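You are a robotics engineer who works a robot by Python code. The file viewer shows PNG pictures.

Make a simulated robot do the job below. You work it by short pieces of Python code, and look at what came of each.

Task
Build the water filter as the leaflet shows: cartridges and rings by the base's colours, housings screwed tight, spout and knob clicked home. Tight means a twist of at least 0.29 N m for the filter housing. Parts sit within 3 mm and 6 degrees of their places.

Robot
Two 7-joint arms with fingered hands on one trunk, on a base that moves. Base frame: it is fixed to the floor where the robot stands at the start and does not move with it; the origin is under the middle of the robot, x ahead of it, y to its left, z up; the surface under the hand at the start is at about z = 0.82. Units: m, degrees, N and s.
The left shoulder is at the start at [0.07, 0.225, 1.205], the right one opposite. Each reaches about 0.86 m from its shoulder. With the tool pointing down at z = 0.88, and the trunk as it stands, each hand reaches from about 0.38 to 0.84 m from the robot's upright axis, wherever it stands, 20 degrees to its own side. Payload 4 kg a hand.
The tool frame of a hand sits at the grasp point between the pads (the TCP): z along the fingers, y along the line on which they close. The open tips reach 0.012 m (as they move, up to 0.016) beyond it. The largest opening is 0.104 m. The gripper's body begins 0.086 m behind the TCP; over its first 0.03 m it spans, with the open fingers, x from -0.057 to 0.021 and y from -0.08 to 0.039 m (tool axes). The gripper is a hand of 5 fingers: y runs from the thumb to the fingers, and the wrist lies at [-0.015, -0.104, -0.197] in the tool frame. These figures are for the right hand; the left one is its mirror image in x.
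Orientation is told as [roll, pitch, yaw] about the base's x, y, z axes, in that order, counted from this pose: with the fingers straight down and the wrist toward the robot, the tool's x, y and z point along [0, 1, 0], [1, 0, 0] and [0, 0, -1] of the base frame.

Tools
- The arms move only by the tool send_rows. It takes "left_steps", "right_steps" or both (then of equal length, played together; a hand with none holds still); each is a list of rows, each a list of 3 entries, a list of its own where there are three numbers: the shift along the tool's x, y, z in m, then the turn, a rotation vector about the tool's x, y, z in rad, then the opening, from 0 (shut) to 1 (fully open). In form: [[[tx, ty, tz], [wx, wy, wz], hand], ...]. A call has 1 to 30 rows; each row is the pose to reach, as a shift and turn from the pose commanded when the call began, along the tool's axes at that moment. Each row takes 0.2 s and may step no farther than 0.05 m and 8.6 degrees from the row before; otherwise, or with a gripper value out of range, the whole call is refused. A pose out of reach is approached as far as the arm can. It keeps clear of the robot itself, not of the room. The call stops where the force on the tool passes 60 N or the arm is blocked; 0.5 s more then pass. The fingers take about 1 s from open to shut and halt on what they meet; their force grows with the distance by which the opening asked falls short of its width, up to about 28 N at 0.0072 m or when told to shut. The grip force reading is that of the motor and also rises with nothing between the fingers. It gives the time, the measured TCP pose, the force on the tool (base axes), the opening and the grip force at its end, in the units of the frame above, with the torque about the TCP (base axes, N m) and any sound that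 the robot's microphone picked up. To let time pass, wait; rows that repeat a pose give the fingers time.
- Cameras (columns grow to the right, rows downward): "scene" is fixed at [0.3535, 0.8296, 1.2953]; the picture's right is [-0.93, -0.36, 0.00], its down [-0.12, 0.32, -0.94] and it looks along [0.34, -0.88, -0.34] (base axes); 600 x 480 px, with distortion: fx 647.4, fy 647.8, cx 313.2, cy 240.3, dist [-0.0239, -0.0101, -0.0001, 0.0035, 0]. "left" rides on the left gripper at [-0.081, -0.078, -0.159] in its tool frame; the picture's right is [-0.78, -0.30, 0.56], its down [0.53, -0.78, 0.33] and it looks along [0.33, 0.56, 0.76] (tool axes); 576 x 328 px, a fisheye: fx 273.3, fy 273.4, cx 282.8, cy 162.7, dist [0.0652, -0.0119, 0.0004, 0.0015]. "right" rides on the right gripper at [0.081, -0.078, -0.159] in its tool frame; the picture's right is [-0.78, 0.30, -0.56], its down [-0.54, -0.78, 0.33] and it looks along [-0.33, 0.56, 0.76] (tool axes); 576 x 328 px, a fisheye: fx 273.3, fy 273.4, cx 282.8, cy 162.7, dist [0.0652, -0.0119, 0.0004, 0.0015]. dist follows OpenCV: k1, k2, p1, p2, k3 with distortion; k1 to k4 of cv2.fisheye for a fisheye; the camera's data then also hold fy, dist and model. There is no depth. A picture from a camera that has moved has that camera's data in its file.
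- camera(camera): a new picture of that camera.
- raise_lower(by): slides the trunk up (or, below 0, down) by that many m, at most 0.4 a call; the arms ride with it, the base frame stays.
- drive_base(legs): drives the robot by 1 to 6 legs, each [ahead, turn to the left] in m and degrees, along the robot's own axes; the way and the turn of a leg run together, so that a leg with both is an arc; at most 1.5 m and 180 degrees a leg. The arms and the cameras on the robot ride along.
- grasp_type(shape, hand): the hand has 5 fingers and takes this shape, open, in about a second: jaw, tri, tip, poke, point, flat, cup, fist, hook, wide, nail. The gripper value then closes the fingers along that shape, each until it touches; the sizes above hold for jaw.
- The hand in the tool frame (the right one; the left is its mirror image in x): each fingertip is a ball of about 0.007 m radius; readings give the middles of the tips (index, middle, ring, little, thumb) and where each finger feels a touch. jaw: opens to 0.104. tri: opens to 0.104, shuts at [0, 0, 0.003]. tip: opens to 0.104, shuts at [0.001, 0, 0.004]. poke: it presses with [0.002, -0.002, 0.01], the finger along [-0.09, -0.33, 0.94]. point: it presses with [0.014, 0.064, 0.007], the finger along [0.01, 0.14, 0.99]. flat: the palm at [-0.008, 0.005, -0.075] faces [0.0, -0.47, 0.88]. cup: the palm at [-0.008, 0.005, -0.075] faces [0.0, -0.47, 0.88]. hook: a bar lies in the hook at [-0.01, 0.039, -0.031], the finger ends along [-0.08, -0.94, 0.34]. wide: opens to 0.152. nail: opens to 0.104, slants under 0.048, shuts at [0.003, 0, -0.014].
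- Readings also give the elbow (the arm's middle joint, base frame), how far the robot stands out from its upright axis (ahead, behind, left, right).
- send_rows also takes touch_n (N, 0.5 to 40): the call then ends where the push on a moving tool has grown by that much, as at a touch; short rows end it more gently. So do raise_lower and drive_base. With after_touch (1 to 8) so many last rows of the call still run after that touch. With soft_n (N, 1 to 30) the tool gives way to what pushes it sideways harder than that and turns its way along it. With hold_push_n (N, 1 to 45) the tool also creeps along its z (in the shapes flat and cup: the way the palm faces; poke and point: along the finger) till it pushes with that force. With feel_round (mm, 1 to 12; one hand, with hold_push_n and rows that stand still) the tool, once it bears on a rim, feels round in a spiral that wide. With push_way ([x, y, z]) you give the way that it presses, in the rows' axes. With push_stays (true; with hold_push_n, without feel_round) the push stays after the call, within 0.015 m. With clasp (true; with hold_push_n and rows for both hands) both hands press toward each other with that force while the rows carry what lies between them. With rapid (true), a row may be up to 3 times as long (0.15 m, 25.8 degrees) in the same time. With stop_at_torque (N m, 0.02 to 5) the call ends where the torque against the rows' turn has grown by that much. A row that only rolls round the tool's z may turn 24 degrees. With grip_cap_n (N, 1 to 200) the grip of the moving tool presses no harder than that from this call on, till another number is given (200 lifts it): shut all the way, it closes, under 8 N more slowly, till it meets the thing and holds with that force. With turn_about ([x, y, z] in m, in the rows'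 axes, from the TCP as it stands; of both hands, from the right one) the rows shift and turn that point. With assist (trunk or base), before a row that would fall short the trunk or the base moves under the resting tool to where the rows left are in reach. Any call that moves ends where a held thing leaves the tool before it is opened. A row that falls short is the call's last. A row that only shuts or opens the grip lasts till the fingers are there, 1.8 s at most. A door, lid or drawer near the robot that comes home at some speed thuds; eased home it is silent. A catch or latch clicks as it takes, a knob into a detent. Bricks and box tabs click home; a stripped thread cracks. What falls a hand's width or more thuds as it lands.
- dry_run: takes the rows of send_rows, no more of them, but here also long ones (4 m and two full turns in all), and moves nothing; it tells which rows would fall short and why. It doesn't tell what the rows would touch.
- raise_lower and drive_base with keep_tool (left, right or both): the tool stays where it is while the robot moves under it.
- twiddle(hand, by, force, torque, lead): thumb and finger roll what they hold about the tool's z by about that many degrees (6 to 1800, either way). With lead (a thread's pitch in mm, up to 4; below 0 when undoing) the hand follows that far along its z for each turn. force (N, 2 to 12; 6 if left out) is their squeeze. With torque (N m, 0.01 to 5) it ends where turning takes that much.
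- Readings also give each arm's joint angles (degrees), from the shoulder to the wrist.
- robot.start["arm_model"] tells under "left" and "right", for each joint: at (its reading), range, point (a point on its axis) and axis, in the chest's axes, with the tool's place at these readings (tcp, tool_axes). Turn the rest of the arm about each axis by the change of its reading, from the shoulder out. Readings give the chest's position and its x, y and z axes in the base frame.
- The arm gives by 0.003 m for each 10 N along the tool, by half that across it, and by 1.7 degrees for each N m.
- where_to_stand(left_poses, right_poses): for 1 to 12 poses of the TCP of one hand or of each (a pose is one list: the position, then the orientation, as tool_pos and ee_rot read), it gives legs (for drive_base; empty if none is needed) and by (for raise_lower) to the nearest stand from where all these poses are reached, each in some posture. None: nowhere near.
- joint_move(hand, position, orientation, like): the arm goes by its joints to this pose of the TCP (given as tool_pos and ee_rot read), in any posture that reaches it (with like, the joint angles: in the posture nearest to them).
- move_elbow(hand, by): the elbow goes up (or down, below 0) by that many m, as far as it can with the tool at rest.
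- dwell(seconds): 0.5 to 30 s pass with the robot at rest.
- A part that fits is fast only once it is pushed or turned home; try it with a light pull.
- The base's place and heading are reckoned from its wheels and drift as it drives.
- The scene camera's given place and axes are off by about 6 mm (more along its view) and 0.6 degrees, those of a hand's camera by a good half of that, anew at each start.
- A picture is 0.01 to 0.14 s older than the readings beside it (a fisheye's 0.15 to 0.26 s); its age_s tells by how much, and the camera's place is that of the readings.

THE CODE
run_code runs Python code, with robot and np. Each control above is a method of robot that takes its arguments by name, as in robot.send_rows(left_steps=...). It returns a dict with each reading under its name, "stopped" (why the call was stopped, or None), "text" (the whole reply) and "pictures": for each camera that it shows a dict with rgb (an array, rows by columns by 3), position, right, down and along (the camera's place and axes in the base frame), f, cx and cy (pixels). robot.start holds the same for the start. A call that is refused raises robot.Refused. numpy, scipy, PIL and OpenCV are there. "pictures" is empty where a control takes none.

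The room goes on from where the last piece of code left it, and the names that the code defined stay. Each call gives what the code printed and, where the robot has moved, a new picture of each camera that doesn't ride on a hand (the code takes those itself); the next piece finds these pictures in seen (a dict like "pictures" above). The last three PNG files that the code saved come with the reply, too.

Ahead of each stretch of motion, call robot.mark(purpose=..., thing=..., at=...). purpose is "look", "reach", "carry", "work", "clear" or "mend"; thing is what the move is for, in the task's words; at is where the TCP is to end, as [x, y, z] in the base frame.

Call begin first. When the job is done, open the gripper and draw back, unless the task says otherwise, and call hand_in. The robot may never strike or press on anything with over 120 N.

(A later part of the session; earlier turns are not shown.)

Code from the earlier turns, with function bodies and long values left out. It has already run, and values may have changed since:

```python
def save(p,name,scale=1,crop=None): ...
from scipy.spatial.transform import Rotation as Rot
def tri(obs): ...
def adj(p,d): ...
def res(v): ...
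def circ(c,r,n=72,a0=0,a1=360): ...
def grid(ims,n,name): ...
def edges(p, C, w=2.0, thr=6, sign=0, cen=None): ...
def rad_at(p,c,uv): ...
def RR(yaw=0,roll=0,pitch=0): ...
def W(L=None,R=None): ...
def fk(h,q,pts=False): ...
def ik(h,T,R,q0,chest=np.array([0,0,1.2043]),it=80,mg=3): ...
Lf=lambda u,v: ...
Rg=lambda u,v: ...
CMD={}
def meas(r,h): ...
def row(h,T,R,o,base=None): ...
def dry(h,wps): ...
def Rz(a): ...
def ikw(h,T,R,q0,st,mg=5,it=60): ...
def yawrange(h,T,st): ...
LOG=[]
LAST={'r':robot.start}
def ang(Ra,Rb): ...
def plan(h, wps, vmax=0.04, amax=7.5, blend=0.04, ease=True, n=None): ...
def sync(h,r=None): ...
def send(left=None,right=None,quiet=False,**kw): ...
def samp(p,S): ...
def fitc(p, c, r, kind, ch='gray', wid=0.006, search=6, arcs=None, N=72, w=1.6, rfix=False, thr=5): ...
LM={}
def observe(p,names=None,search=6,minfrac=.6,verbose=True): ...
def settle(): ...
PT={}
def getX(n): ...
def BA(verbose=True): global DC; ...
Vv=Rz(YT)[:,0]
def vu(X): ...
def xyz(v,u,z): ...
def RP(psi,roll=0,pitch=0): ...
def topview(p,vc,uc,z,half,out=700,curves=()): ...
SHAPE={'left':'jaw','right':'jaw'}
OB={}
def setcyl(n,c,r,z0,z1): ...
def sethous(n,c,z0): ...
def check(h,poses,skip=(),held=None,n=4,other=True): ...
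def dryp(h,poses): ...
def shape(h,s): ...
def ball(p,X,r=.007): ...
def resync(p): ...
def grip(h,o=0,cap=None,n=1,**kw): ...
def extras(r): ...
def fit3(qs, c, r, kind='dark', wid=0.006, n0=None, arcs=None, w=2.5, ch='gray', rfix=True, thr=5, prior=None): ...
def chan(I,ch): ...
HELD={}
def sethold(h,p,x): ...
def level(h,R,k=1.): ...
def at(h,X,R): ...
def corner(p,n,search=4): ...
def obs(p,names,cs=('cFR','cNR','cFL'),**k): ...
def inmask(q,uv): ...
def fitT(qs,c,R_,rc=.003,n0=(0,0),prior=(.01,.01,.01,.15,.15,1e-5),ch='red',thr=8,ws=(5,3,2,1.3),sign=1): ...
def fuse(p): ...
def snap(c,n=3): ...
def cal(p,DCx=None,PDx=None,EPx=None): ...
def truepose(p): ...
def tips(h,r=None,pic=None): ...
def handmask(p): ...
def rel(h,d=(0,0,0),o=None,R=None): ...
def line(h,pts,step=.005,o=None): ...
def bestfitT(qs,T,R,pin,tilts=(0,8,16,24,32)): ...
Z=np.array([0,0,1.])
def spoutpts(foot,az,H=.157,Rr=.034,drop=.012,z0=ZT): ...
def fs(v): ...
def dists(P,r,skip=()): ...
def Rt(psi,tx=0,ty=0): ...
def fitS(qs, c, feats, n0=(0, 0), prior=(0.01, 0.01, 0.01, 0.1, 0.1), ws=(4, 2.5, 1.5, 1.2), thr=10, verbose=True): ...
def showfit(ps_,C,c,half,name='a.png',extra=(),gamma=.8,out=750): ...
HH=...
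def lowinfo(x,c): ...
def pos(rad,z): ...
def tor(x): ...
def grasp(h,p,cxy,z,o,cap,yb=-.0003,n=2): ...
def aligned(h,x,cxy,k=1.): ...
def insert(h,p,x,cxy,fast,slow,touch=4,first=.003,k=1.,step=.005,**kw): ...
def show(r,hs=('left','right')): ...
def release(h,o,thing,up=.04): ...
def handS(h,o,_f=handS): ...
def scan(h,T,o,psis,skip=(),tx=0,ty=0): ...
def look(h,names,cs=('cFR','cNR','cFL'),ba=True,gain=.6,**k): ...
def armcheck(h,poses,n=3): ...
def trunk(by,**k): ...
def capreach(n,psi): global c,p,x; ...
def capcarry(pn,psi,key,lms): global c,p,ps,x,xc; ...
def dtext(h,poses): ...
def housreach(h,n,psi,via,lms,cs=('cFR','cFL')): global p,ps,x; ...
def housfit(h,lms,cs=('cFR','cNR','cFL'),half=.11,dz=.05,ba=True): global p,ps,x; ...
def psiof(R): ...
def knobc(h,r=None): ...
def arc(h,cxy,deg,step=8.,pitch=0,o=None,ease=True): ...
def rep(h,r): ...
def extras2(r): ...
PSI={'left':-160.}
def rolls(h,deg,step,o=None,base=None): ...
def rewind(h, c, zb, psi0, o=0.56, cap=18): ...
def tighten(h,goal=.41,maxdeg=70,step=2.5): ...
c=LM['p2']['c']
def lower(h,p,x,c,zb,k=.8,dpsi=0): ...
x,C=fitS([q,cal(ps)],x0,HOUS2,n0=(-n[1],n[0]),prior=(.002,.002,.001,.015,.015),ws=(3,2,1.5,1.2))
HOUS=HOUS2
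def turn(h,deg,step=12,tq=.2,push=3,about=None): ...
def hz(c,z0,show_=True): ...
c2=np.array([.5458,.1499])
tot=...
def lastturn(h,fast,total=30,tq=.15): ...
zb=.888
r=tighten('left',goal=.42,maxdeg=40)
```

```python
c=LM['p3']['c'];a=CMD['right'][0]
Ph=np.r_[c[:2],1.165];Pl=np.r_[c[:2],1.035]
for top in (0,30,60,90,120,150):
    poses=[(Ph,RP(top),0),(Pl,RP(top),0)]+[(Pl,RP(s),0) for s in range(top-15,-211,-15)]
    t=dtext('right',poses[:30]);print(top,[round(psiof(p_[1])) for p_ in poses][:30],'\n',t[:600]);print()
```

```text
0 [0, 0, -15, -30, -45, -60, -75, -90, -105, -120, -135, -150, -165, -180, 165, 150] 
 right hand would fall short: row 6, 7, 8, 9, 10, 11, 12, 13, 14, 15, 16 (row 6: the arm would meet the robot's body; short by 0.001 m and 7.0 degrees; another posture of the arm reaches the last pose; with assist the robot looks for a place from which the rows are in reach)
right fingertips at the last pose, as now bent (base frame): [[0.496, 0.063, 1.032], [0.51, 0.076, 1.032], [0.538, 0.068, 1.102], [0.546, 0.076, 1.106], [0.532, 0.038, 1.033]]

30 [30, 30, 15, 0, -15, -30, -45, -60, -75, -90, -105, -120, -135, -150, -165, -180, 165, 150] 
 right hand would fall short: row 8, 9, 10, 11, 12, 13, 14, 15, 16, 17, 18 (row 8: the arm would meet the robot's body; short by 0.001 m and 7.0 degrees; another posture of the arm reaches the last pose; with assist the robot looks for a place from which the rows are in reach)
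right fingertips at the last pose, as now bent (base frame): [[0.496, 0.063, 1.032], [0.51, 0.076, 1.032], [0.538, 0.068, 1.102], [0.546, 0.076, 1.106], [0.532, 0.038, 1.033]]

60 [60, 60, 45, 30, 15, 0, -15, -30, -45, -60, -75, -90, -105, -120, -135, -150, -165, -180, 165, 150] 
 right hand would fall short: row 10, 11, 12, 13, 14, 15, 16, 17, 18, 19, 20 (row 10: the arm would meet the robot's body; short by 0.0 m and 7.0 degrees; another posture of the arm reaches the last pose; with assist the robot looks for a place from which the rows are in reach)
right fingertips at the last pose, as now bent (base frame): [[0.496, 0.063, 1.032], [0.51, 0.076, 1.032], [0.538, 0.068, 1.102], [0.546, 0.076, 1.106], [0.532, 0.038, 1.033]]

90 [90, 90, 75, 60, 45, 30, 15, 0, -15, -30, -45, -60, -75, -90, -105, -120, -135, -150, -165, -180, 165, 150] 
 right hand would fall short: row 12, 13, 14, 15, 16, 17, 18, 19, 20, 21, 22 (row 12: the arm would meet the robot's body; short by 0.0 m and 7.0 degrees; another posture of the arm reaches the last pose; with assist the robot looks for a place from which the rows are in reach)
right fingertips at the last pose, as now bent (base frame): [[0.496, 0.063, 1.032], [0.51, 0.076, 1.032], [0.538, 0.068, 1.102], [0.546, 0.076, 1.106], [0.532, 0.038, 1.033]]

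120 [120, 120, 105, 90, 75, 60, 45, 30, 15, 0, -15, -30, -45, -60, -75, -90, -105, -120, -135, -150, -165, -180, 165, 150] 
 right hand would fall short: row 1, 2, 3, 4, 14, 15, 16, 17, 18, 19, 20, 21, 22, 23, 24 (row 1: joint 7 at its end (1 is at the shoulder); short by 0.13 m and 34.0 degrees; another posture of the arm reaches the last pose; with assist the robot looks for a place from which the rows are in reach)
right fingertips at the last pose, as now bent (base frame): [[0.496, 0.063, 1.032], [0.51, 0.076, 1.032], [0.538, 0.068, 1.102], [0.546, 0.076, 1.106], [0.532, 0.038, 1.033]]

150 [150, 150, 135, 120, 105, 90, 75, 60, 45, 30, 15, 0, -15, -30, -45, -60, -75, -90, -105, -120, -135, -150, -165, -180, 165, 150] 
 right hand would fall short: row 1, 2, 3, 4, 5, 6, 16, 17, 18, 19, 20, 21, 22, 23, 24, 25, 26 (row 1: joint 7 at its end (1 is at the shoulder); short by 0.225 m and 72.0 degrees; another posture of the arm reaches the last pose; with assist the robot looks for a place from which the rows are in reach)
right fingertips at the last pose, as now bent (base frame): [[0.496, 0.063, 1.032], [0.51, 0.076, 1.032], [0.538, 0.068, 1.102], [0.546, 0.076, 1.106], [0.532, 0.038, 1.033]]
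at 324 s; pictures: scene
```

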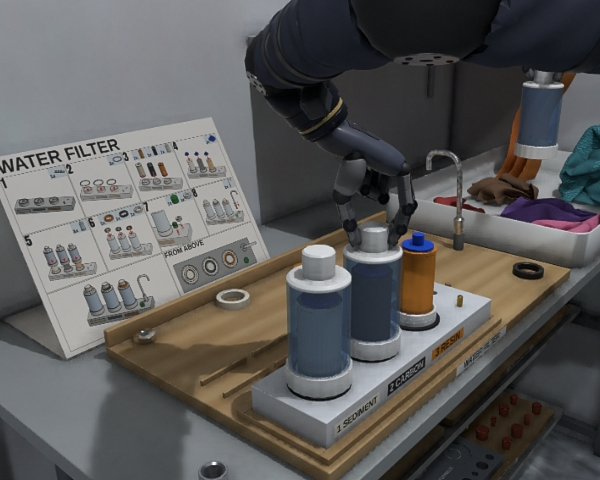

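```python
a=CMD['left'][0]
for nm,X,o in (('rW',np.r_[LM['rW']['c'][:2],.853],.62),('collar',np.r_[PT['collar'][:2],.853],.42)):
    print(nm,vu(X));scan('left',X,o,[-90,-75,-60,-45,-30,0,30,45,60,75,90],skip=(nm,))
    for psi in (-90,-60,-45,45,60,75):
        t=dtext('left',[(a+.05*Z,CMD['left'][1],o),(a+[.08,0,.05],RP(-60),o),(X+.12*Z,RP(psi),o),(X,RP(psi),o)]).split('\n')[0]
        print('  ',psi,t[:200])
```

```text
rW [ 0.7565 -0.2823  0.853 ]
   -90 [('wall', 1, 10), ('leaflet', 45, 13)]
   -75 [('wall', 0, 10), ('leaflet', 40, 13)]
   -60 [('wall', -9, 6), ('leaflet', 38, 13)]
   -45 [('wall', -14, 6), ('leaflet', 35, 5)]
   -30 [('wall', -13, 1), ('leaflet', 32, 5)]
   0 [('wall', -12, 0), ('leaflet', 31, 5)]
   30 [('wall', -13, 6), ('leaflet', 32, 0)]
   45 [('wall', -14, 1), ('leaflet', 35, 0)]
   60 [('wall', -9, 1), ('leaflet', 41, 0)]
   75 [('wall', 1, 1), ('leaflet', 48, 0)]
   90 [('wall', 12, 1), ('leaflet', 57, 0)]
   -90 left hand would fall short: row 3, 4 (row 3: the arm is stretched; short by 0.032 m and 4.0 degrees; no clear posture reaches the last pose from here; it does with the base 0.1 m ahead and 0.0 to the 
   -60 left hand would fall short: row 4 (row 4: the arm is stretched; short by 0.011 m and 0.0 degrees; the last pose is in reach with the trunk moved by -0.05 m; with assist the robot looks for a place fro
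   -45 every row is in reach
   45 every row is in reach
   60 left hand would fall short: row 3, 4 (row 3: joint 6, 7 at its end (1 is at the shoulder); short by 0.126 m and 125.0 degrees; another posture of the arm reaches the last pose; with assist the robot l
   75 left hand would fall short: row 3, 4 (row 3: joint 3, 6 at its end (1 is at the shoulder); short by 0.125 m and 116.0 degrees; another posture of the arm reaches the last pose; with assist the robot l
collar [ 0.7664 -0.4434  0.853 ]
   -90 [('wall', 0, 10), ('leaflet', 37, 13)]
   -75 [('wall', -6, 6), ('leaflet', 32, 13)]
   -60 [('wall', -14, 6), ('leaflet', 30, 13)]
   -45 [('wall', -14, 5), ('leaflet', 30, 13)]
   -30 [('wall', -14, 1), ('leaflet', 31, 5)]
   0 [('wall', -12, 0), ('leaflet', 31, 0)]
   30 [('wall', -14, 6), ('leaflet', 31, 0)]
   45 [('wall', -14, 0), ('leaflet', 33, 0)]
   60 [('wall', -14, 1), ('leaflet', 37, 0)]
   75 [('wall', -6, 1), ('leaflet', 42, 0)]
   90 [('wall', 3, 1), ('leaflet', 48, 0)]
   -90 left hand would fall short: row 3, 4 (row 3: the arm is stretched; short by 0.083 m and 9.0 degrees; no clear posture reaches the last pose from here; it does with the base 0.2 m ahead and 0.0 to the 
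   -60 left hand would fall short: row 3, 4 (row 3: the arm is stretched; short by 0.044 m and 0.0 degrees; no clear posture reaches the last pose from here; it does with the base 0.1 m ahead and 0.0 to the 
   -45 left hand would fall short: row 3, 4 (row 3: the arm is stretched; short by 0.017 m and 1.0 degrees; no clear posture reaches the last pose from here; it does with the base 0.1 m ahead and 0.0 to the 
   45 every row is in reach
   60 left hand would fall short: row 3, 4 (row 3: joint 3, 6 at its end (1 is at the shoulder); short by 0.159 m and 143.0 degrees; another posture of the arm reaches the last pose; with assist the robot l
   75 left hand would fall short: row 3, 4 (row 3: joint 3, 6 at its end (1 is at the shoulder); short by 0.158 m and 133.0 degrees; the last pose is in reach with the trunk moved by -0.05 m; with assist th
at 324 s; pictures: scene
```

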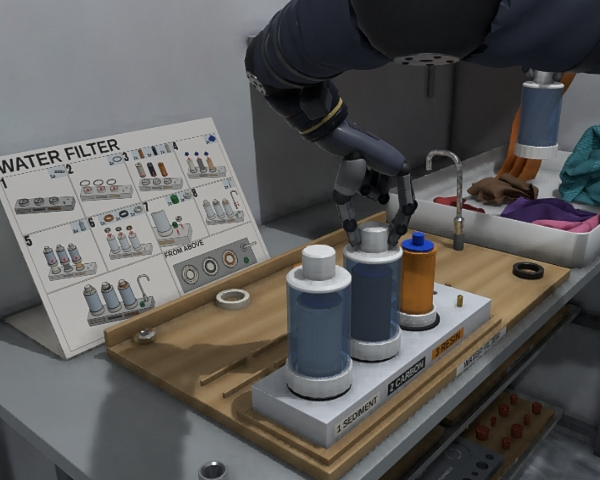

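```python
SHAPE['left']='nail';print(handS('left',.62).round(3)[:24])
def elbows(h,T,R,zc=None,n=3):
    # clearance of the arm over a range of elbow postures
    r=LAST['r'];st=(.0816,-.0066,-10,zc or r['chest position'][2]);out=[]
    sg=1 if h=='left' else -1
    for q0 in ([60,20,-60,70,40*sg,-70,40*sg],[85,20,-95,60,70*sg,-70,60*sg],[110,15,-130,60,100*sg,-70,90*sg]):
        q,e,P=ikw(h,T,R,np.array(q0,float),st,mg=1,it=80)
        S=np.vstack([np.c_[np.linspace(P[3],P[5],8),np.linspace(.06,.047,8)],np.c_[np.linspace(P[1],P[3],6),np.linspace(.06,.066,6)]])
        D=dists(S[:,:3],S[:,3]);k=sorted(D,key=lambda n:D[n][0])[:2]
        print('     e',round(e,4),'q',q.round(0),'elb',P[3].round(3),[(n,round(D[n][0]*1000)) for n in k])
a=CMD['left'][0]
for nm,X,o in (('rW',np.r_[LM['rW']['c'][:2],.852],.62),('collar',np.r_[PT['collar'][:2],.852],.40)):
    for psi,ty in ((90,-15),(90,-22),(75,-20),(-90,22),(-90,28)):
        print(nm,psi,ty);scan('left',X,o,[psi],skip=(nm,),ty=ty);R=Rt(psi,0,ty)
        via=[(a+.05*Z,CMD['left'][1],o),(a+[.05,0,.05],RP(-60),o)]+([(a+[.12,0,.04],RP(20),o)] if psi>0 else [])
        print('    ',dtext('left',via+[(X+.15*Z-.03*Vv,R,o),(X+.03*Z,R,o),(X,R,o)]).split('\n')[0][:160]);elbows('left',X,R)
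SHAPE['left']='tri'
```

```text
[[-0.     0.039  0.002  0.007]
 [-0.     0.043 -0.015  0.009]
 [-0.004  0.042 -0.035  0.01 ]
 [-0.    -0.039  0.002  0.008]
 [-0.    -0.042 -0.015  0.01 ]
 [-0.    -0.039 -0.045  0.013]
 [-0.006  0.035 -0.07   0.014]
 [-0.    -0.04  -0.08   0.02 ]
 [ 0.01   0.028 -0.022  0.01 ]
 [ 0.01   0.005 -0.026  0.009]
 [ 0.01   0.034 -0.07   0.014]
 [ 0.027  0.028 -0.027  0.01 ]
 [ 0.027  0.005 -0.031  0.009]
 [ 0.027  0.034 -0.07   0.014]
 [ 0.043  0.028 -0.035  0.01 ]
 [ 0.043  0.005 -0.039  0.009]
 [ 0.043  0.034 -0.07   0.014]
 [ 0.035  0.015 -0.092  0.022]
 [ 0.035 -0.015 -0.105  0.022]
 [-0.     0.015 -0.092  0.022]
 [-0.    -0.015 -0.105  0.022]
 [ 0.015 -0.055 -0.13   0.043]
 [ 0.015 -0.08  -0.165  0.045]
 [ 0.015 -0.104 -0.197  0.05 ]]
rW 90 -15
   90 [('wall', 22, 3), ('leaflet', 64, 3)]
     left hand would fall short: row 4, 5, 6 (row 4: joint 6, 7 at its end (1 is at the shoulder); short by 0.049 m and 81.0 degrees; another posture of the arm reac
     e 0.0 q [ 58.  -2. -53.  34.   3. -84. 120.] elb [0.465 0.129 1.099] [('h2k', 9), ('h2', 19)]
     e 0.0 q [  71.    2. -100.   34.   47.  -78.  134.] elb [0.494 0.139 1.154] [('h2k', 36), ('h2', 52)]
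     e 0.0 q [  82.   -5. -143.   34.   88.  -66.  139.] elb [0.499 0.107 1.202] [('h2k', 76), ('cO', 86)]
rW 90 -22
   90 [('wall', 22, 3), ('leaflet', 64, 3)]
     left hand would fall short: row 4, 5, 6 (row 4: joint 7 at its end (1 is at the shoulder); short by 0.039 m and 65.0 degrees; another posture of the arm reaches
     e 0.0001 q [ 52.   2. -52.  45.  -3. -84. 126.] elb [0.454 0.153 1.074] [('h2k', -12), ('h2', -7)]
     e 0.0 q [  70.    7. -100.   45.   41.  -78.  144.] elb [0.497 0.168 1.15 ] [('h2k', 20), ('h2', 38)]
     e 0.0002 q [  85.   -3. -145.   45.   82.  -62.  153.] elb [0.506 0.12  1.219] [('h2k', 76), ('cO', 80)]
rW 75 -20
   75 [('wall', 13, 0), ('leaflet', 56, 0)]
     left hand would fall short: row 4, 5, 6 (row 4: joint 7 at its end (1 is at the shoulder); short by 0.045 m and 80.0 degrees; another posture of the arm reaches
     e 0.0001 q [ 50.   9. -53.  55.   2. -79. 113.] elb [0.451 0.192 1.064] [('h2k', -37), ('h2', -19)]
     e 0.0 q [  71.   14. -101.   55.   38.  -71.  135.] elb [0.501 0.207 1.155] [('h2k', 13), ('h2', 33)]
     e 0.0 q [  88.    2. -146.   55.   74.  -53.  148.] elb [0.514 0.147 1.239] [('h2k', 71), ('h2', 77)]
rW -90 22
   -90 [('wall', 13, 11), ('leaflet', 64, 3)]
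     every row is in reach
     e 0.0001 q [  64.   12.  -59.   19.  102.  -63. -118.] elb [0.493 0.204 1.134] [('h2k', 15), ('h1k', 19)]
     e 0.0001 q [  67.   13.  -76.   20.  119.  -61. -119.] elb [0.496 0.207 1.143] [('h2k', 21), ('h1k', 23)]
     e 0.0001 q [  68.   14.  -83.   19.  127.  -60. -120.] elb [0.498 0.207 1.147] [('h2k', 24), ('h1k', 26)]
rW -90 28
   -90 [('wall', 17, 11), ('leaflet', 64, 3)]
     every row is in reach
     e 0.0 q [  60.   20.  -62.   35.  105.  -56. -115.] elb [0.481 0.247 1.116] [('h1k', -8), ('h1', 10)]
     e 0.0001 q [  65.   21.  -78.   35.  121.  -51. -118.] elb [0.489 0.252 1.135] [('h1k', 1), ('h1', 20)]
     e 0.0001 q [  80.   17. -135.   35.    5.   44.   43.] elb [0.511 0.23  1.195] [('h1k', 40), ('h1', 53)]
collar 90 -15
   90 [('wall', 13, 1), ('leaflet', 66, 3)]
     left hand would fall short: row 4, 5, 6 (row 4: joint 4 at its end (1 is at the shoulder); short by 0.091 m and 137.0 degrees; another posture of the arm reache
     e 0.0001 q [ 61.   9. -50.  25.   8. -69. 109.] elb [0.486 0.189 1.12 ] [('h2k', -2), ('h2', 18)]
     e 0.0002 q [ 71.  12. -98.  25.  50. -64. 119.] elb [0.501 0.197 1.155] [('h2k', 25), ('h2', 40)]
     e 0.0001 q [  78.    8. -141.   25.   89.  -56.  122.] elb [0.509 0.178 1.183] [('h2k', 43), ('h2', 57)]
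collar 90 -22
   90 [('wall', 15, 1), ('leaflet', 67, 3)]
     left hand would fall short: row 4, 5, 6 (row 4: joint 7 at its end (1 is at the shoulder); short by 0.061 m and 91.0 degrees; another posture of the arm reaches
     e 0.0002 q [ 55.  14. -48.  39.   3. -70. 115.] elb [0.469 0.223 1.091] [('h2k', -20), ('h2', -5)]
     e 0.0 q [ 70.  19. -98.  39.  42. -64. 131.] elb [0.499 0.238 1.154] [('h2k', 22), ('h1k', 23)]
     e 0.0001 q [  83.   11. -145.   39.   80.  -50.  140.] elb [0.515 0.2   1.208] [('h2k', 48), ('h2', 59)]
collar 75 -20
   75 [('wall', 3, 1), ('leaflet', 57, 1)]
     left hand would fall short: row 4, 5, 6 (row 4: joint 7 at its end (1 is at the shoulder); short by 0.066 m and 102.0 degrees; another posture of the arm reache
     e 0.0002 q [ 52.  20. -49.  47.   9. -64. 101.] elb [0.46  0.257 1.084] [('h1k', -26), ('h1', -9)]
     e 0.0 q [ 70.  25. -98.  47.  42. -56. 120.] elb [0.494 0.274 1.16 ] [('h1k', 11), ('h1', 28)]
     e 0.0 q [  86.   16. -145.   47.   74.  -41.  133.] elb [0.516 0.229 1.225] [('h1k', 53), ('h2k', 57)]
collar -90 22
   -90 [('wall', 8, 11), ('leaflet', 57, 14)]
     left hand would fall short: row 4, 5 (row 4: the arm is stretched; short by 0.109 m and 0.0 degrees; no clear posture reaches the last pose from here; it does w
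     e 0.0439 q [  63.   26.  -55.   23.  103.  -63. -126.] elb [0.484 0.281 1.137] [('h1k', 10), ('h1', 29)]
     e 0.0429 q [  66.   26.  -74.   21.  121.  -61. -128.] elb [0.489 0.28  1.149] [('h1k', 17), ('h1', 37)]
     e 0.0475 q [  68.   30.  -84.   29.  130.  -56. -126.] elb [0.486 0.301 1.156] [('h1k', 24), ('h1', 41)]
collar -90 28
   -90 [('wall', 11, 11), ('leaflet', 63, 14)]
     left hand would fall short: row 4, 5 (row 4: the arm is stretched; short by 0.066 m and 0.0 degrees; no clear posture reaches the last pose from here; it does w
     e 0.0322 q [  63.   24.  -55.   18.  107.  -63. -135.] elb [0.486 0.272 1.138] [('h1k', 6), ('h1', 26)]
     e 0.0434 q [  64.   33.  -76.   35.  124.  -52. -128.] elb [0.474 0.319 1.144] [('h1k', 18), ('h1', 30)]
     e 0.0495 q [  85.   29. -145.   40.   19.   42.   28.] elb [0.503 0.299 1.222] [('h1k', 48), ('h1', 59)]
at 324 s; pictures: scene
```

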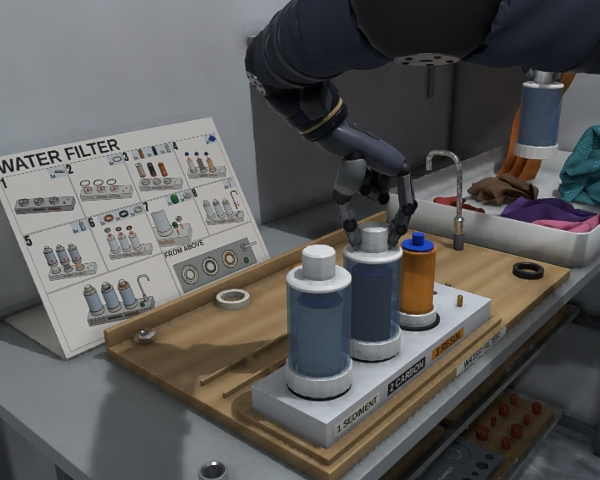

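```python
a=CMD['left'][0].copy();X=np.r_[LM['rW']['c'][:2],.852];RW=Rt(90,0,-15)
for k,(d1,d2,d3) in enumerate([(.01,.03,.07),(.02,.06,.12),(.03,.08,.15)]):
    dirn=(X-a)*[1,1,0];dirn/=np.linalg.norm(dirn)
    wps=[(a+.045*Z,RP(-120),.6),(a+.06*Z+d1*dirn,RP(-50),.6),(a+.06*Z+d2*dirn,RP(15),.6),(a+.05*Z+d3*dirn,Rt(65,0,-5),.6),(X+.13*Z-.02*Vv,RW,.6),(X+.03*Z,RW,.6),(X,RW,.6)]
    pp=plan('left',wps,vmax=.04,amax=14,blend=.03);print(k,len(pp));dryp('left',pp)
```

```text
0 25
dry: left hand would fall short: row 15, 16, 17, 18, 19, 20, 21, 22, 23, 24, 25 (row 15: joint 6, 7 at its end (1 is at the shoulder); short by 0.005 m and 81.0 degrees; another posture of the arm reaches the last pose; with assist the robot looks for a place from which the rows are in reach)
1 24
dry: left hand would fall short: row 15, 16, 17, 18, 19, 20, 21, 22, 23, 24 (row 15: joint 6, 7 at its end (1 is at the shoulder); short by 0.008 m and 90.0 degrees; another posture of the arm reaches the last pose; with assist the robot looks for a place from which the rows are in reach)
2 24
dry: left hand would fall short: row 16, 17, 18, 19, 20, 21, 22, 23, 24 (row 16: joint 6, 7 at its end (1 is at the shoulder); short by 0.007 m and 94.0 degrees; another posture of the arm reaches the last pose; with assist the robot looks for a place from which the rows are in reach)
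at 324 s; pictures: scene
```

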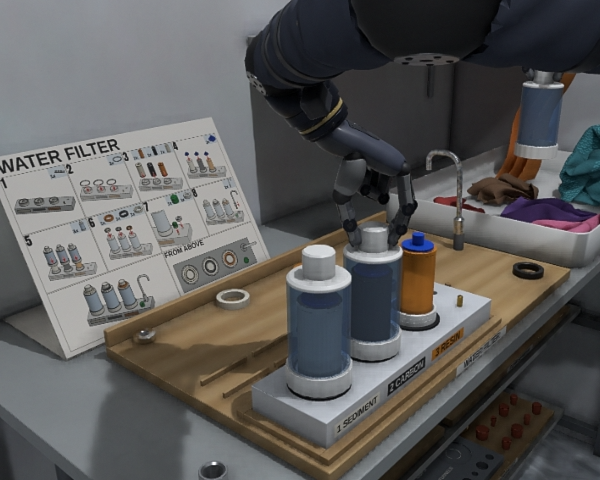

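```python
print(LAST['r']['left_joint angles'],LAST['r']['left_elbow'])
for r_ in LOG[-16:]: print(round(psiof(meas(r_,'left')[1])),r_['left_joint angles'])
def qpath(h,poses,every=2):
    r=LAST['r'];st=(.0816,-.0066,-10,r['chest position'][2]);q=np.array(r[h+'_joint angles'])
    for i,(T,R,o) in enumerate(poses):
        q,e,P=ikw(h,T,R,q,st,mg=1,it=25)
        if i%every==0 or i==len(poses)-1: print(i,round(psiof(R)),T.round(3),q.round(0),round(e,4),P[3].round(3))
qpath('left',pp)
```

```text
[101.0, 53.8, -111.7, 97.3, 132.3, -82.4, -102.4] [0.4359, 0.4189, 1.2979]
100 [114.8, 35.0, -123.6, 119.9, 91.7, -100.4, 169.6]
100 [114.8, 35.0, -123.6, 119.9, 91.7, -100.4, 169.6]
165 [101.4, 39.6, -110.1, 98.8, 116.5, -106.6, -146.0]
165 [101.4, 39.5, -110.2, 98.7, 116.4, -106.6, -146.1]
100 [109.5, 36.4, -118.7, 118.9, 89.4, -104.3, 169.4]
100 [109.8, 36.5, -118.5, 119.0, 89.6, -104.7, 169.1]
165 [97.8, 39.9, -106.1, 97.7, 114.9, -109.2, -146.1]
165 [97.8, 39.9, -106.1, 97.7, 114.9, -109.2, -146.0]
100 [109.0, 36.6, -118.2, 118.9, 88.6, -105.0, 169.7]
100 [108.7, 36.5, -118.2, 118.7, 88.4, -104.9, 169.5]
165 [97.7, 39.8, -106.7, 97.2, 114.8, -108.6, -146.1]
165 [97.5, 40.0, -106.5, 97.0, 114.8, -108.8, -146.3]
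100 [109.0, 35.5, -118.7, 118.5, 88.9, -105.0, 169.9]
100 [108.8, 35.8, -118.9, 118.5, 88.7, -104.8, 169.6]
-120 [102.3, 56.3, -113.1, 99.4, 132.7, -77.6, -96.5]
-128 [101.0, 53.8, -111.7, 97.3, 132.3, -82.4, -102.4]
0 -126 [0.547 0.149 1.043] [ 102.   54. -111.   97.  133.  -83. -100.] 0.0 [0.435 0.421 1.303]
2 -113 [0.55  0.148 1.07 ] [ 106.   58. -111.  100.  134.  -78.  -89.] 0.0 [0.418 0.438 1.311]
4 -86 [0.56  0.143 1.083] [ 111.   65. -113.  107.  130.  -64.  -64.] 0.0001 [0.387 0.463 1.314]
6 -59 [0.573 0.137 1.088] [ 117.   69. -118.  115.  116.  -50.  -31.] 0.0 [0.365 0.478 1.319]
8 -31 [0.588 0.13  1.091] [ 124.   68. -125.  122.   90.  -45.   15.] 0.0 [0.363 0.476 1.335]
10 -4 [0.608 0.12  1.091] [ 125.   60. -127.  125.   68.  -53.   61.] 0.0002 [0.39  0.448 1.359]
12 23 [0.634 0.109 1.088] [ 122.   48. -125.  121.   64.  -68.   94.] 0.0001 [0.431 0.398 1.38 ]
14 50 [0.667 0.093 1.083] [ 117.   36. -122.  110.   69.  -80.  118.] 0.0001 [0.468 0.337 1.383]
16 72 [0.714 0.07  1.052] [ 109.   25. -121.   93.   73.  -86.  135.] 0.0 [0.499 0.273 1.357]
18 85 [0.768 0.044 1.001] [ 100.   15. -121.   72.   73.  -84.  142.] 0.0001 [0.517 0.212 1.309]
20 90 [0.797 0.031 0.933] [  89.    6. -122.   54.   71.  -79.  142.] 0.0001 [0.518 0.166 1.25 ]
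22 90 [0.807 0.028 0.866] [  79.    0. -124.   38.   70.  -73.  139.] 0.0001 [0.504 0.133 1.194]
23 90 [0.807 0.028 0.852] [  77.   -1. -124.   34.   70.  -72.  138.] 0.0001 [0.5   0.126 1.183]
at 324 s; pictures: none, as the robot has not moved
```

```python
def rowsU(h,poses):
    out=[];prev=np.zeros(3)
    for p_ in poses:
        r_=row(h,*p_);w=np.array(r_[1]);n=np.linalg.norm(w)
        if n>1e-6:
            cands=[w*(1+k*2*np.pi/n) for k in(-1,0,1)];w=min(cands,key=lambda v:np.linalg.norm(v-prev))
        prev=w;out.append([r_[0],w.tolist(),r_[2]])
    return out
def dtext(h,poses): return robot.dry_run(**{h+'_steps':rowsU(h,poses)})['text']
def dryp(h,poses):
    if len(poses)>30: poses=[poses[int(i)] for i in np.linspace(0,len(poses)-1,30)]
    t=dtext(h,poses);print('dry:',t.split('\n')[0]);return 'every row' in t
dryp('left',pp)
c=LM['p3']['c']
for top in (90,120,150,180,210):
    poses=[(CMD['right'][0]*.5+Ph*.5,RP(20),0),(Ph,RP(45),0),(Pl,RP(45),0)]+[(Pl,RP(s),0) for s in np.linspace(45,top,6)]
    print(top,dtext('right',poses).split('\n')[0][:220])
```

```text
dry: every row is in reach
90 every row is in reach
120 right hand would fall short: row 8, 9 (row 8: joint 7 at its end (1 is at the shoulder); short by 0.0 m and 13.0 degrees; another posture of the arm reaches the last pose; with assist the robot looks for a place from whi
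150 right hand would fall short: row 7, 8, 9 (row 7: joint 7 at its end (1 is at the shoulder); short by 0.0 m and 15.0 degrees; another posture of the arm reaches the last pose; with assist the robot looks for a place from 
180 right hand would fall short: row 6, 7, 8, 9 (row 6: joint 7 at its end (1 is at the shoulder); short by 0.0 m and 6.0 degrees; another posture of the arm reaches the last pose; with assist the robot looks for a place fro
210 right hand would fall short: row 6, 7, 8, 9 (row 6: joint 7 at its end (1 is at the shoulder); short by 0.001 m and 18.0 degrees; another posture of the arm reaches the last pose; with assist the robot looks for a place
at 324 s; pictures: scene
```

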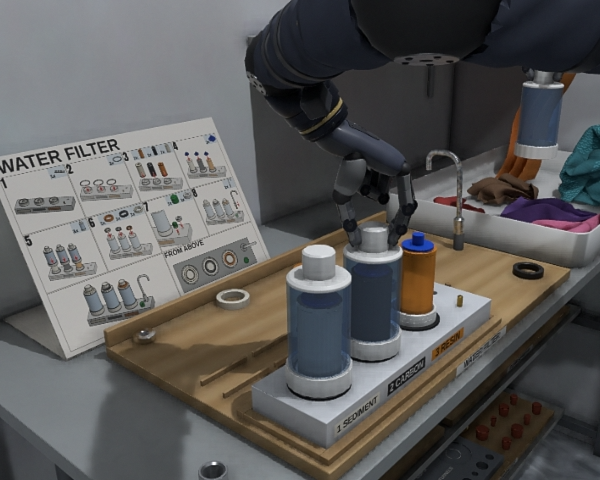

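```python
def send(left=None,right=None,quiet=False,**kw):
    D={k:v for k,v in dict(left=left,right=right).items() if v}
    N=max(len(v) for v in D.values())
    D={k:list(v)+[v[-1]]*(N-len(v)) for k,v in D.items()}
    for i in range(0,N,30):
        a={h+'_steps':rowsU(h,v[i:i+30]) for h,v in D.items()}
        r=robot.send_rows(**a,**kw);LAST['r']=r;LOG.append(r)
        for h,v in D.items():
            CMD[h]=list(v[i:i+30][-1])
            if r['stopped'] or any(k in kw for k in ('hold_push_n','soft_n','feel_round')): sync(h,r)
        if r['stopped']: break
    if not quiet: show(r,list(D))
    return r
def resync(h,k=.8):
    Tm,Rm=meas(LAST['r'],h);w=Rot.from_matrix(Rm@CMD[h][1].T).as_rotvec();CMD[h][1]=Rot.from_rotvec(k*w).as_matrix()@CMD[h][1];print('resync',np.degrees(w).round(2),((Tm-CMD[h][0])*1000).round(1));CMD[h][0]=CMD[h][0]+k*(Tm-CMD[h][0])
release('left',.55,'second housing');resync('left')
a=CMD['left'][0].copy();d1,d2,d3=.03,.08,.15
wps=[(a+.045*Z,RP(-120),.6),(a+.06*Z+d1*dirn,RP(-50),.6),(a+.06*Z+d2*dirn,RP(15),.65),(a+.05*Z+d3*dirn,Rt(65,0,-5),.75),(X+.13*Z-.025*Vv,RW,.9),(X+.04*Z-.005*Vv,RW,.9)]
pp=plan('left',wps,vmax=.04,amax=14,blend=.03);check('left',pp,n=5);armcheck('left',pp+[(X,RW,.6)])
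robot.mark(purpose='reach',thing='white ring',at=X.tolist())
if dryp('left',pp):
    send(left=pp,rapid=True);shape('left','tip')
    p=look('left',['rW'],cs=('cFL',),minfrac=.55);ps=snap('scene');save(p,'b.png',2)
    v,u=vu(LM['rW']['c'])[:2]
    grid([topview(cal(p),v,u,.8526,.06,700,[circ(LM['rW']['c'],.026)]),topview(cal(p),v,u,.8406,.06,700,[xyz(.787,u+d,.8406) for d in np.linspace(-.06,.06,30)] and [np.array([xyz(.787,u+d,.8406) for d in np.linspace(-.06,.06,30)])])],2,'a.png')
```

```text
resync [ 0.  -0.  -0.9] [-1.9 -0.7 -0.6]
clearance [('h2k', 9, 'row0', 's16'), ('h2', 24, 'row0', 's0'), ('wall', 26, 'row21', 's0'), ('rW', 37, 'row21', 's5'), ('h1', 41, 'row0', 's16')]
arm [('h2k', 58, 'row22', 's2'), ('h2', 72, 'row22', 's3'), ('cO', 75, 'row22', 's3')] elbow [0.4999 0.1257 1.1824] q [  77.   -1. -124.   34.   70.  -72.  138.] e 0.0
dry: every row is in reach
left pos [0.8031, 0.0281, 0.8928] cmd [0.8022 0.0296 0.892 ] rot [-15.0, 0.1, 71.5] F [0.0, -0.4, -0.3] Tq [0.0, 0.01, -0.01] open 0.0941 grip 0.1 q [81.6, 4.9, -116.2, 46.4, 63.9, -78.5, 139.9] elb [0.5136, 0.1551, 1.2079]
t 330.2 stopped None {"left joints allow a turn about the tool's z of": [180.0, -20.0]}
left tip [[0.0, 0.0574, 0.0025], [0.009, -0.0043, -0.0418], [0.0253, -0.0065, -0.0555], [0.036, -0.0098, -0.0626], [0.0001, -0.0592, 0.0019]] 0.102 [0.8031, 0.0285, 0.8928]
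128 left rW d=[-0.2  0.3] r=22.2 f=0.93
  corners [('cFL', None)]
true-cmd [ 1.2 -0.8  1.2] [-0.05  0.01 -0.07] PD [ 0.1 -0.2 -0.1 -0.  -0.  -0. ]
at 332 s; pictures: scene, b.png, a.png
```

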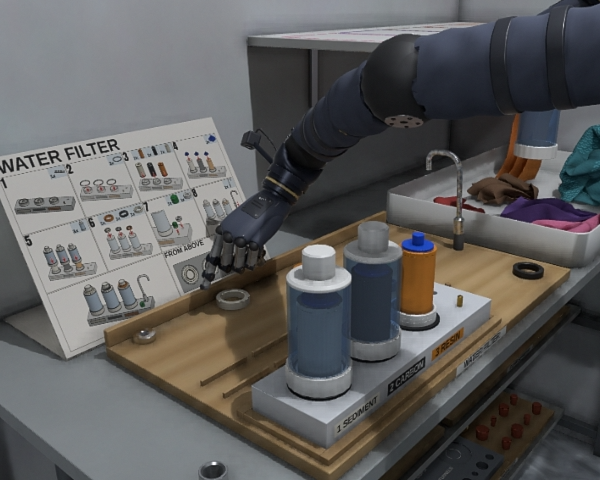

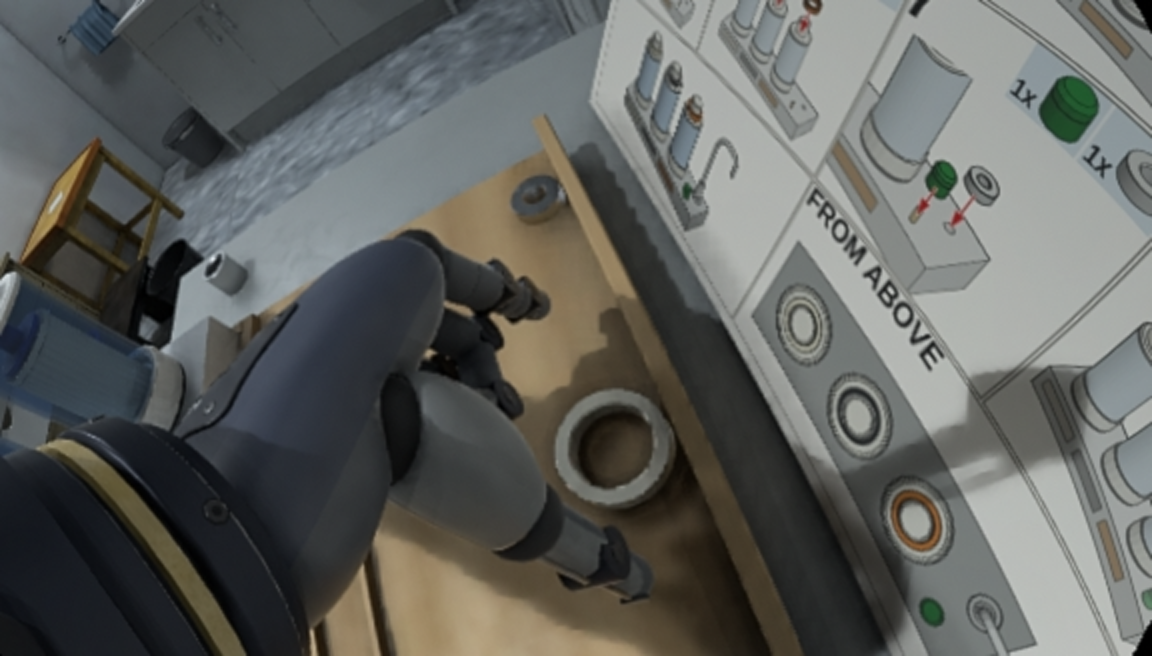

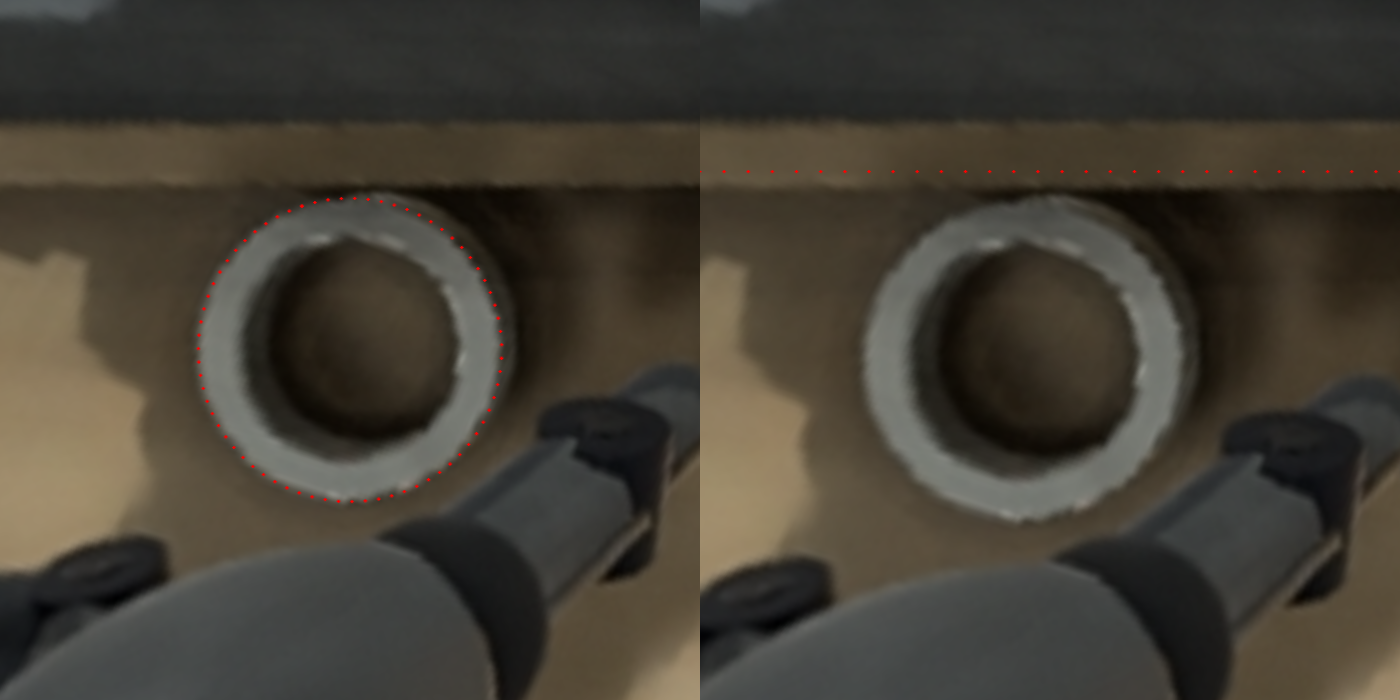

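```python
pW=p
def pinch(h,p,X,o,cap,tipc=(.0005,-.0005,.003),n=2,back=0.):
    T,R=truepose(p);d=np.asarray(X)-R@np.array(tipc)-T;print('pinch d',d)
    r=send(**{h:plan(h,[rel(h,d*[1,1,.45]-back*Vv,o+.03),rel(h,d,o)],vmax=.013,blend=.005)},quiet=True);print(r[h+'_tool_pos'],r[h+'_force'],r[h+'_fingertips'],r.get(h+'_touch'))
    r=send(**{h:[rel(h,o=0)]*n},grip_cap_n=cap);print(r[h+'_fingertips']);return r
SHAPE['left']='nail'
r=pinch('left',p,np.r_[LM['rW']['c'][:2],.8495],.62,6,back=.002)
```

```text
pinch d [ 0.0033 -0.0001 -0.0407]
[0.8059, 0.0292, 0.8523] [0.7, -0.1, -1.0] [[0.0002, 0.0377, 0.0042], [0.0096, -0.0038, -0.0469], [0.0249, -0.0074, -0.0549], [0.036, -0.0098, -0.0626], [0.0002, -0.0387, 0.0027]] None
left pos [0.8063, 0.0296, 0.8522] cmd [0.8063 0.0289 0.852 ] rot [-15.0, 0.1, 71.5] F [-0.4, 0.4, 0.6] Tq [0.0, -0.02, 0.0] open 0.0473 grip 6.0 q [75.9, 1.4, -116.0, 36.9, 62.1, -74.4, 137.7] elb [0.5035, 0.1381, 1.176]
t 334.7 stopped None {'left_mean force': [0.03, 0.02, 0.41], 'left_touch': [[-0.0008, 0.0251, 0.0053], None, None, None, [0.0002, -0.0267, 0.0031]], "left joints allow a turn about the tool's z of": [170.0, -10.0]}
[[0.0, 0.0295, 0.0041], [0.0083, -0.003, -0.0529], [0.0256, -0.007, -0.0608], [0.0358, -0.0071, -0.0674], [-0.0007, -0.0325, 0.0036]]
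at 335 s; pictures: scene
```

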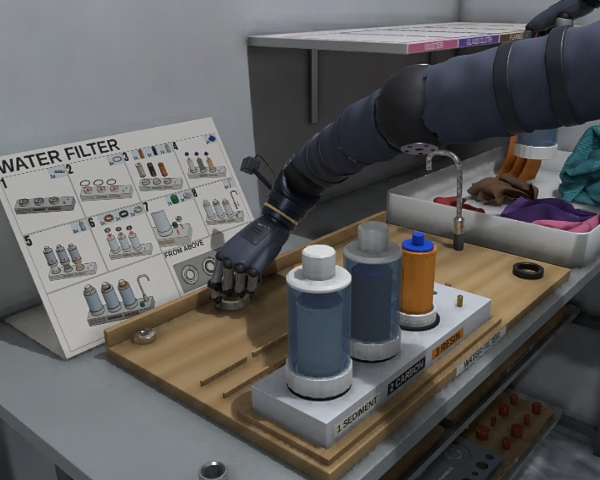

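```python
LM['rW']['gone']=True;OB.pop('rW',None)
resync('left',.6)
a=CMD['left'][0].copy();RWp=Rt(10,0,-15);W=xyz(.56,-.53,1.11)
HELD['left']=(RW.T@(np.r_[LM['rW']['c'][:2],.8406]-np.array([.8063,.0288,.8523])),RW.T@Z);print(HELD['left'])
RH=np.array([[*(HELD['left'][0]+RW.T@np.array([.02*np.cos(t),.02*np.sin(t),.006])),.007] for t in np.arange(8)*np.pi/4])
pp=plan('left',[(a+.05*Z-.012*Vv,None),(xyz(.68,-.38,1.03),Rt(55,0,-15)),(W,RWp)],blend=.05)
check('left',pp,held=RH,n=5);armcheck('left',pp)
robot.mark(purpose='carry',thing='white ring',at=W.tolist())
if dryp('left',pp):
    send(left=pp)
```

```text
resync [-0.07  0.03  0.01] [0.  0.7 0.2]
(array([ 0.0022, -0.0006,  0.0115]), array([-0.2588,  0.    , -0.9659]))
clearance [('wall', 10, 'row0', 's26'), ('leaflet', 62, 'row0', 's26'), ('h1', 99, 'row10', 's32'), ('rO', 100, 'row0', 's4'), ('h1k', 102, 'row10', 's4')]
arm [('h2k', 62, 'row0', 's2'), ('h2', 78, 'row0', 's3'), ('cO', 89, 'row0', 's4')] elbow [0.3124 0.5084 1.2924] q [ 120.   80. -119.   95.   99.  -51.   18.] e 0.0
dry: every row is in reach
left pos [0.6998, 0.3264, 1.1074] cmd [0.6991 0.3252 1.11  ] rot [-14.8, -0.2, -8.8] F [0.5, -0.5, 0.5] Tq [0.0, -0.01, -0.01] open 0.0459 grip 5.4 q [117.8, 80.6, -116.4, 94.4, 98.2, -51.3, 17.7] elb [0.3138, 0.5119, 1.2886]
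t 338.2 stopped None {'left_touch': [[-0.0016, 0.025, 0.0041], None, None, None, [0.0006, -0.0278, 0.0021]], "left joints allow a turn about the tool's z of": [110.0, -160.0]}
at 338 s; pictures: scene
```

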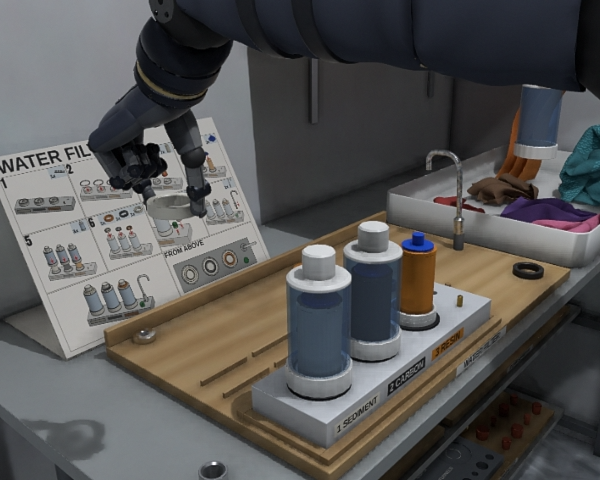

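```python
resync('right',.8)
c=LM['p3']['c'];a=CMD['right'][0];R=RP(85);T=at('right',[c[0],c[1],1.011],R)
pp=plan('right',[(a*.6+T*.4+[-.02,0,.018],RP(25)),(T+[0,0,.022],R),(T,R)],blend=.04,vmax=.035)
check('right',pp,held=HH,n=6);armcheck('right',pp)
robot.mark(purpose='carry',thing='filter housing',at=[*c[:2].tolist(),1.042])
def housfit(h,lms,cs=('cFR','cNR','cFL'),half=.11,dz=.05,ba=True,ws=(3.5,2.5,1.5,1.2),prior=(.003,.003,.0015,.02,.02)):
    global p,ps,x
    p=look(h,lms,cs=cs,minfrac=.55,ba=ba);ps=snap('scene');T,R=truepose(p);n=R@HELD[h][1];print('expected',T+R@HELD[h][0],n)
    x,C=fitS([cal(p),cal(ps)],T+R@HELD[h][0],HOUS,n0=(-n[1],n[0]),prior=prior,ws=ws);print('in tool',R.T@(x[:3]-T),R.T@Rot.from_rotvec([x[3],x[4],0]).as_matrix()[:,2])
    showfit([p,ps],C,x[:3]+dz*Z,half);return x
if dryp('right',pp):
    send(right=pp);x=housfit('right',['hole']);print('off',(x[:2]-c[:2])*1000);save(p,'b.png',2)
```

```text
resync [-0.06  0.13 -0.22] [-1.4 -0.4  0.8]
clearance [('cO', 0, 'row15', 's33'), ('h2', 25, 'row15', 's37'), ('h2k', 43, 'row15', 's33'), ('spout', 71, 'row2', 's37'), ('p3', 95, 'row15', 's33'), ('shelf', 95, 'row0', 's15')]
arm [('shelf', 81, 'row15', 's13'), ('spout', 203, 'row15', 's13'), ('tub', 308, 'row15', 's11')] elbow [ 0.426  -0.3407  1.2736] q [  91.   11.  -75.  102.  -96.   69. -164.] e 0.0
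dry: right hand would fall short: row 4, 5 (row 4: joint 4 at its end (1 is at the shoulder); short by 0.032 m and 5.0 degrees; another posture of the arm reaches the last pose; with assist the robot looks for a place from which the rows are in reach)
at 338 s; pictures: scene
```

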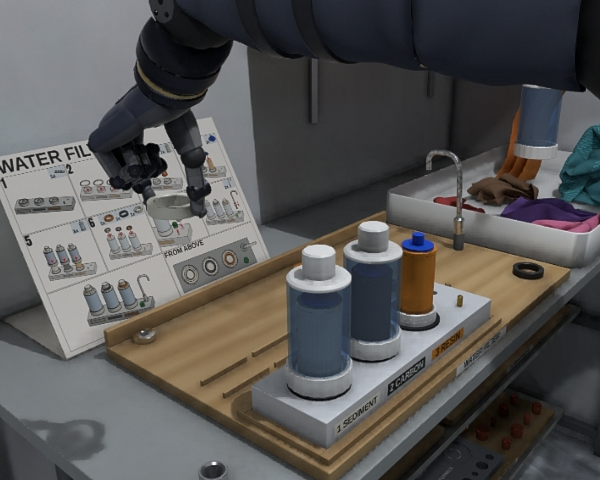

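```python
pp=plan('right',[(a*.6+T*.4+[.025,0,.026],RP(35)),(T+[0,0,.024],R),(T,R)],blend=.04,vmax=.035)
check('right',pp,held=HH,n=6);armcheck('right',pp)
if dryp('right',pp):
    send(right=pp);x=housfit('right',['hole']);print('off',(x[:2]-c[:2])*1000);save(p,'b.png',2)
```

```text
clearance [('cO', 0, 'row15', 's33'), ('h2', 25, 'row15', 's37'), ('h2k', 43, 'row15', 's33'), ('spout', 54, 'row3', 's38'), ('shelf', 74, 'row5', 's15'), ('p3', 95, 'row15', 's33')]
arm [('shelf', 80, 'row15', 's13'), ('spout', 200, 'row15', 's13'), ('tub', 306, 'row15', 's11')] elbow [ 0.4264 -0.3398  1.2698] q [  90.   11.  -74.  102.  -96.   69. -164.] e 0.0
dry: every row is in reach
right pos [0.5142, 0.0548, 1.1545] cmd [0.5148 0.0554 1.1549] rot [-0.1, -0.3, 66.7] F [-0.2, 0.5, -1.4] Tq [-0.01, 0.0, -0.03] open 0.0253 grip 18.2 q [90.7, 10.9, -74.8, 102.9, -96.2, 68.9, -163.5] elb [0.4302, -0.3409, 1.2724]
t 341.9 stopped None {'right_touch': [[0.0071, 0.0147, 0.004], [-0.0075, 0.0147, 0.0042], None, None, [0.0001, -0.0192, 0.0029]], "right joints allow a turn about the tool's z of": [130.0, 0.0]}
130 right hole d=[-0.1 -0.7] r=7.0 f=1.00
  corners [('cFR', None), ('cNR', None), ('cFL', None)]
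true-cmd [-0.3  0.8 -0.2] [ 0.18 -0.3   0.08] PD [ 0.1  0.2 -0.   0.4 -0.1  0. ]
expected [0.5148 0.0571 1.0108] [ 0.0031 -0.002   1.    ]
fitS [0.5122 0.0575 1.0112] tilt [0.2 1.3] n ['116/171', '128/171'] med 0.22
in tool [ 0.0031 -0.0004  0.1435] [-0.0261  0.0112 -0.9996]
off [-2.2     1.6245]
at 342 s; pictures: scene, a.png, b.png
```

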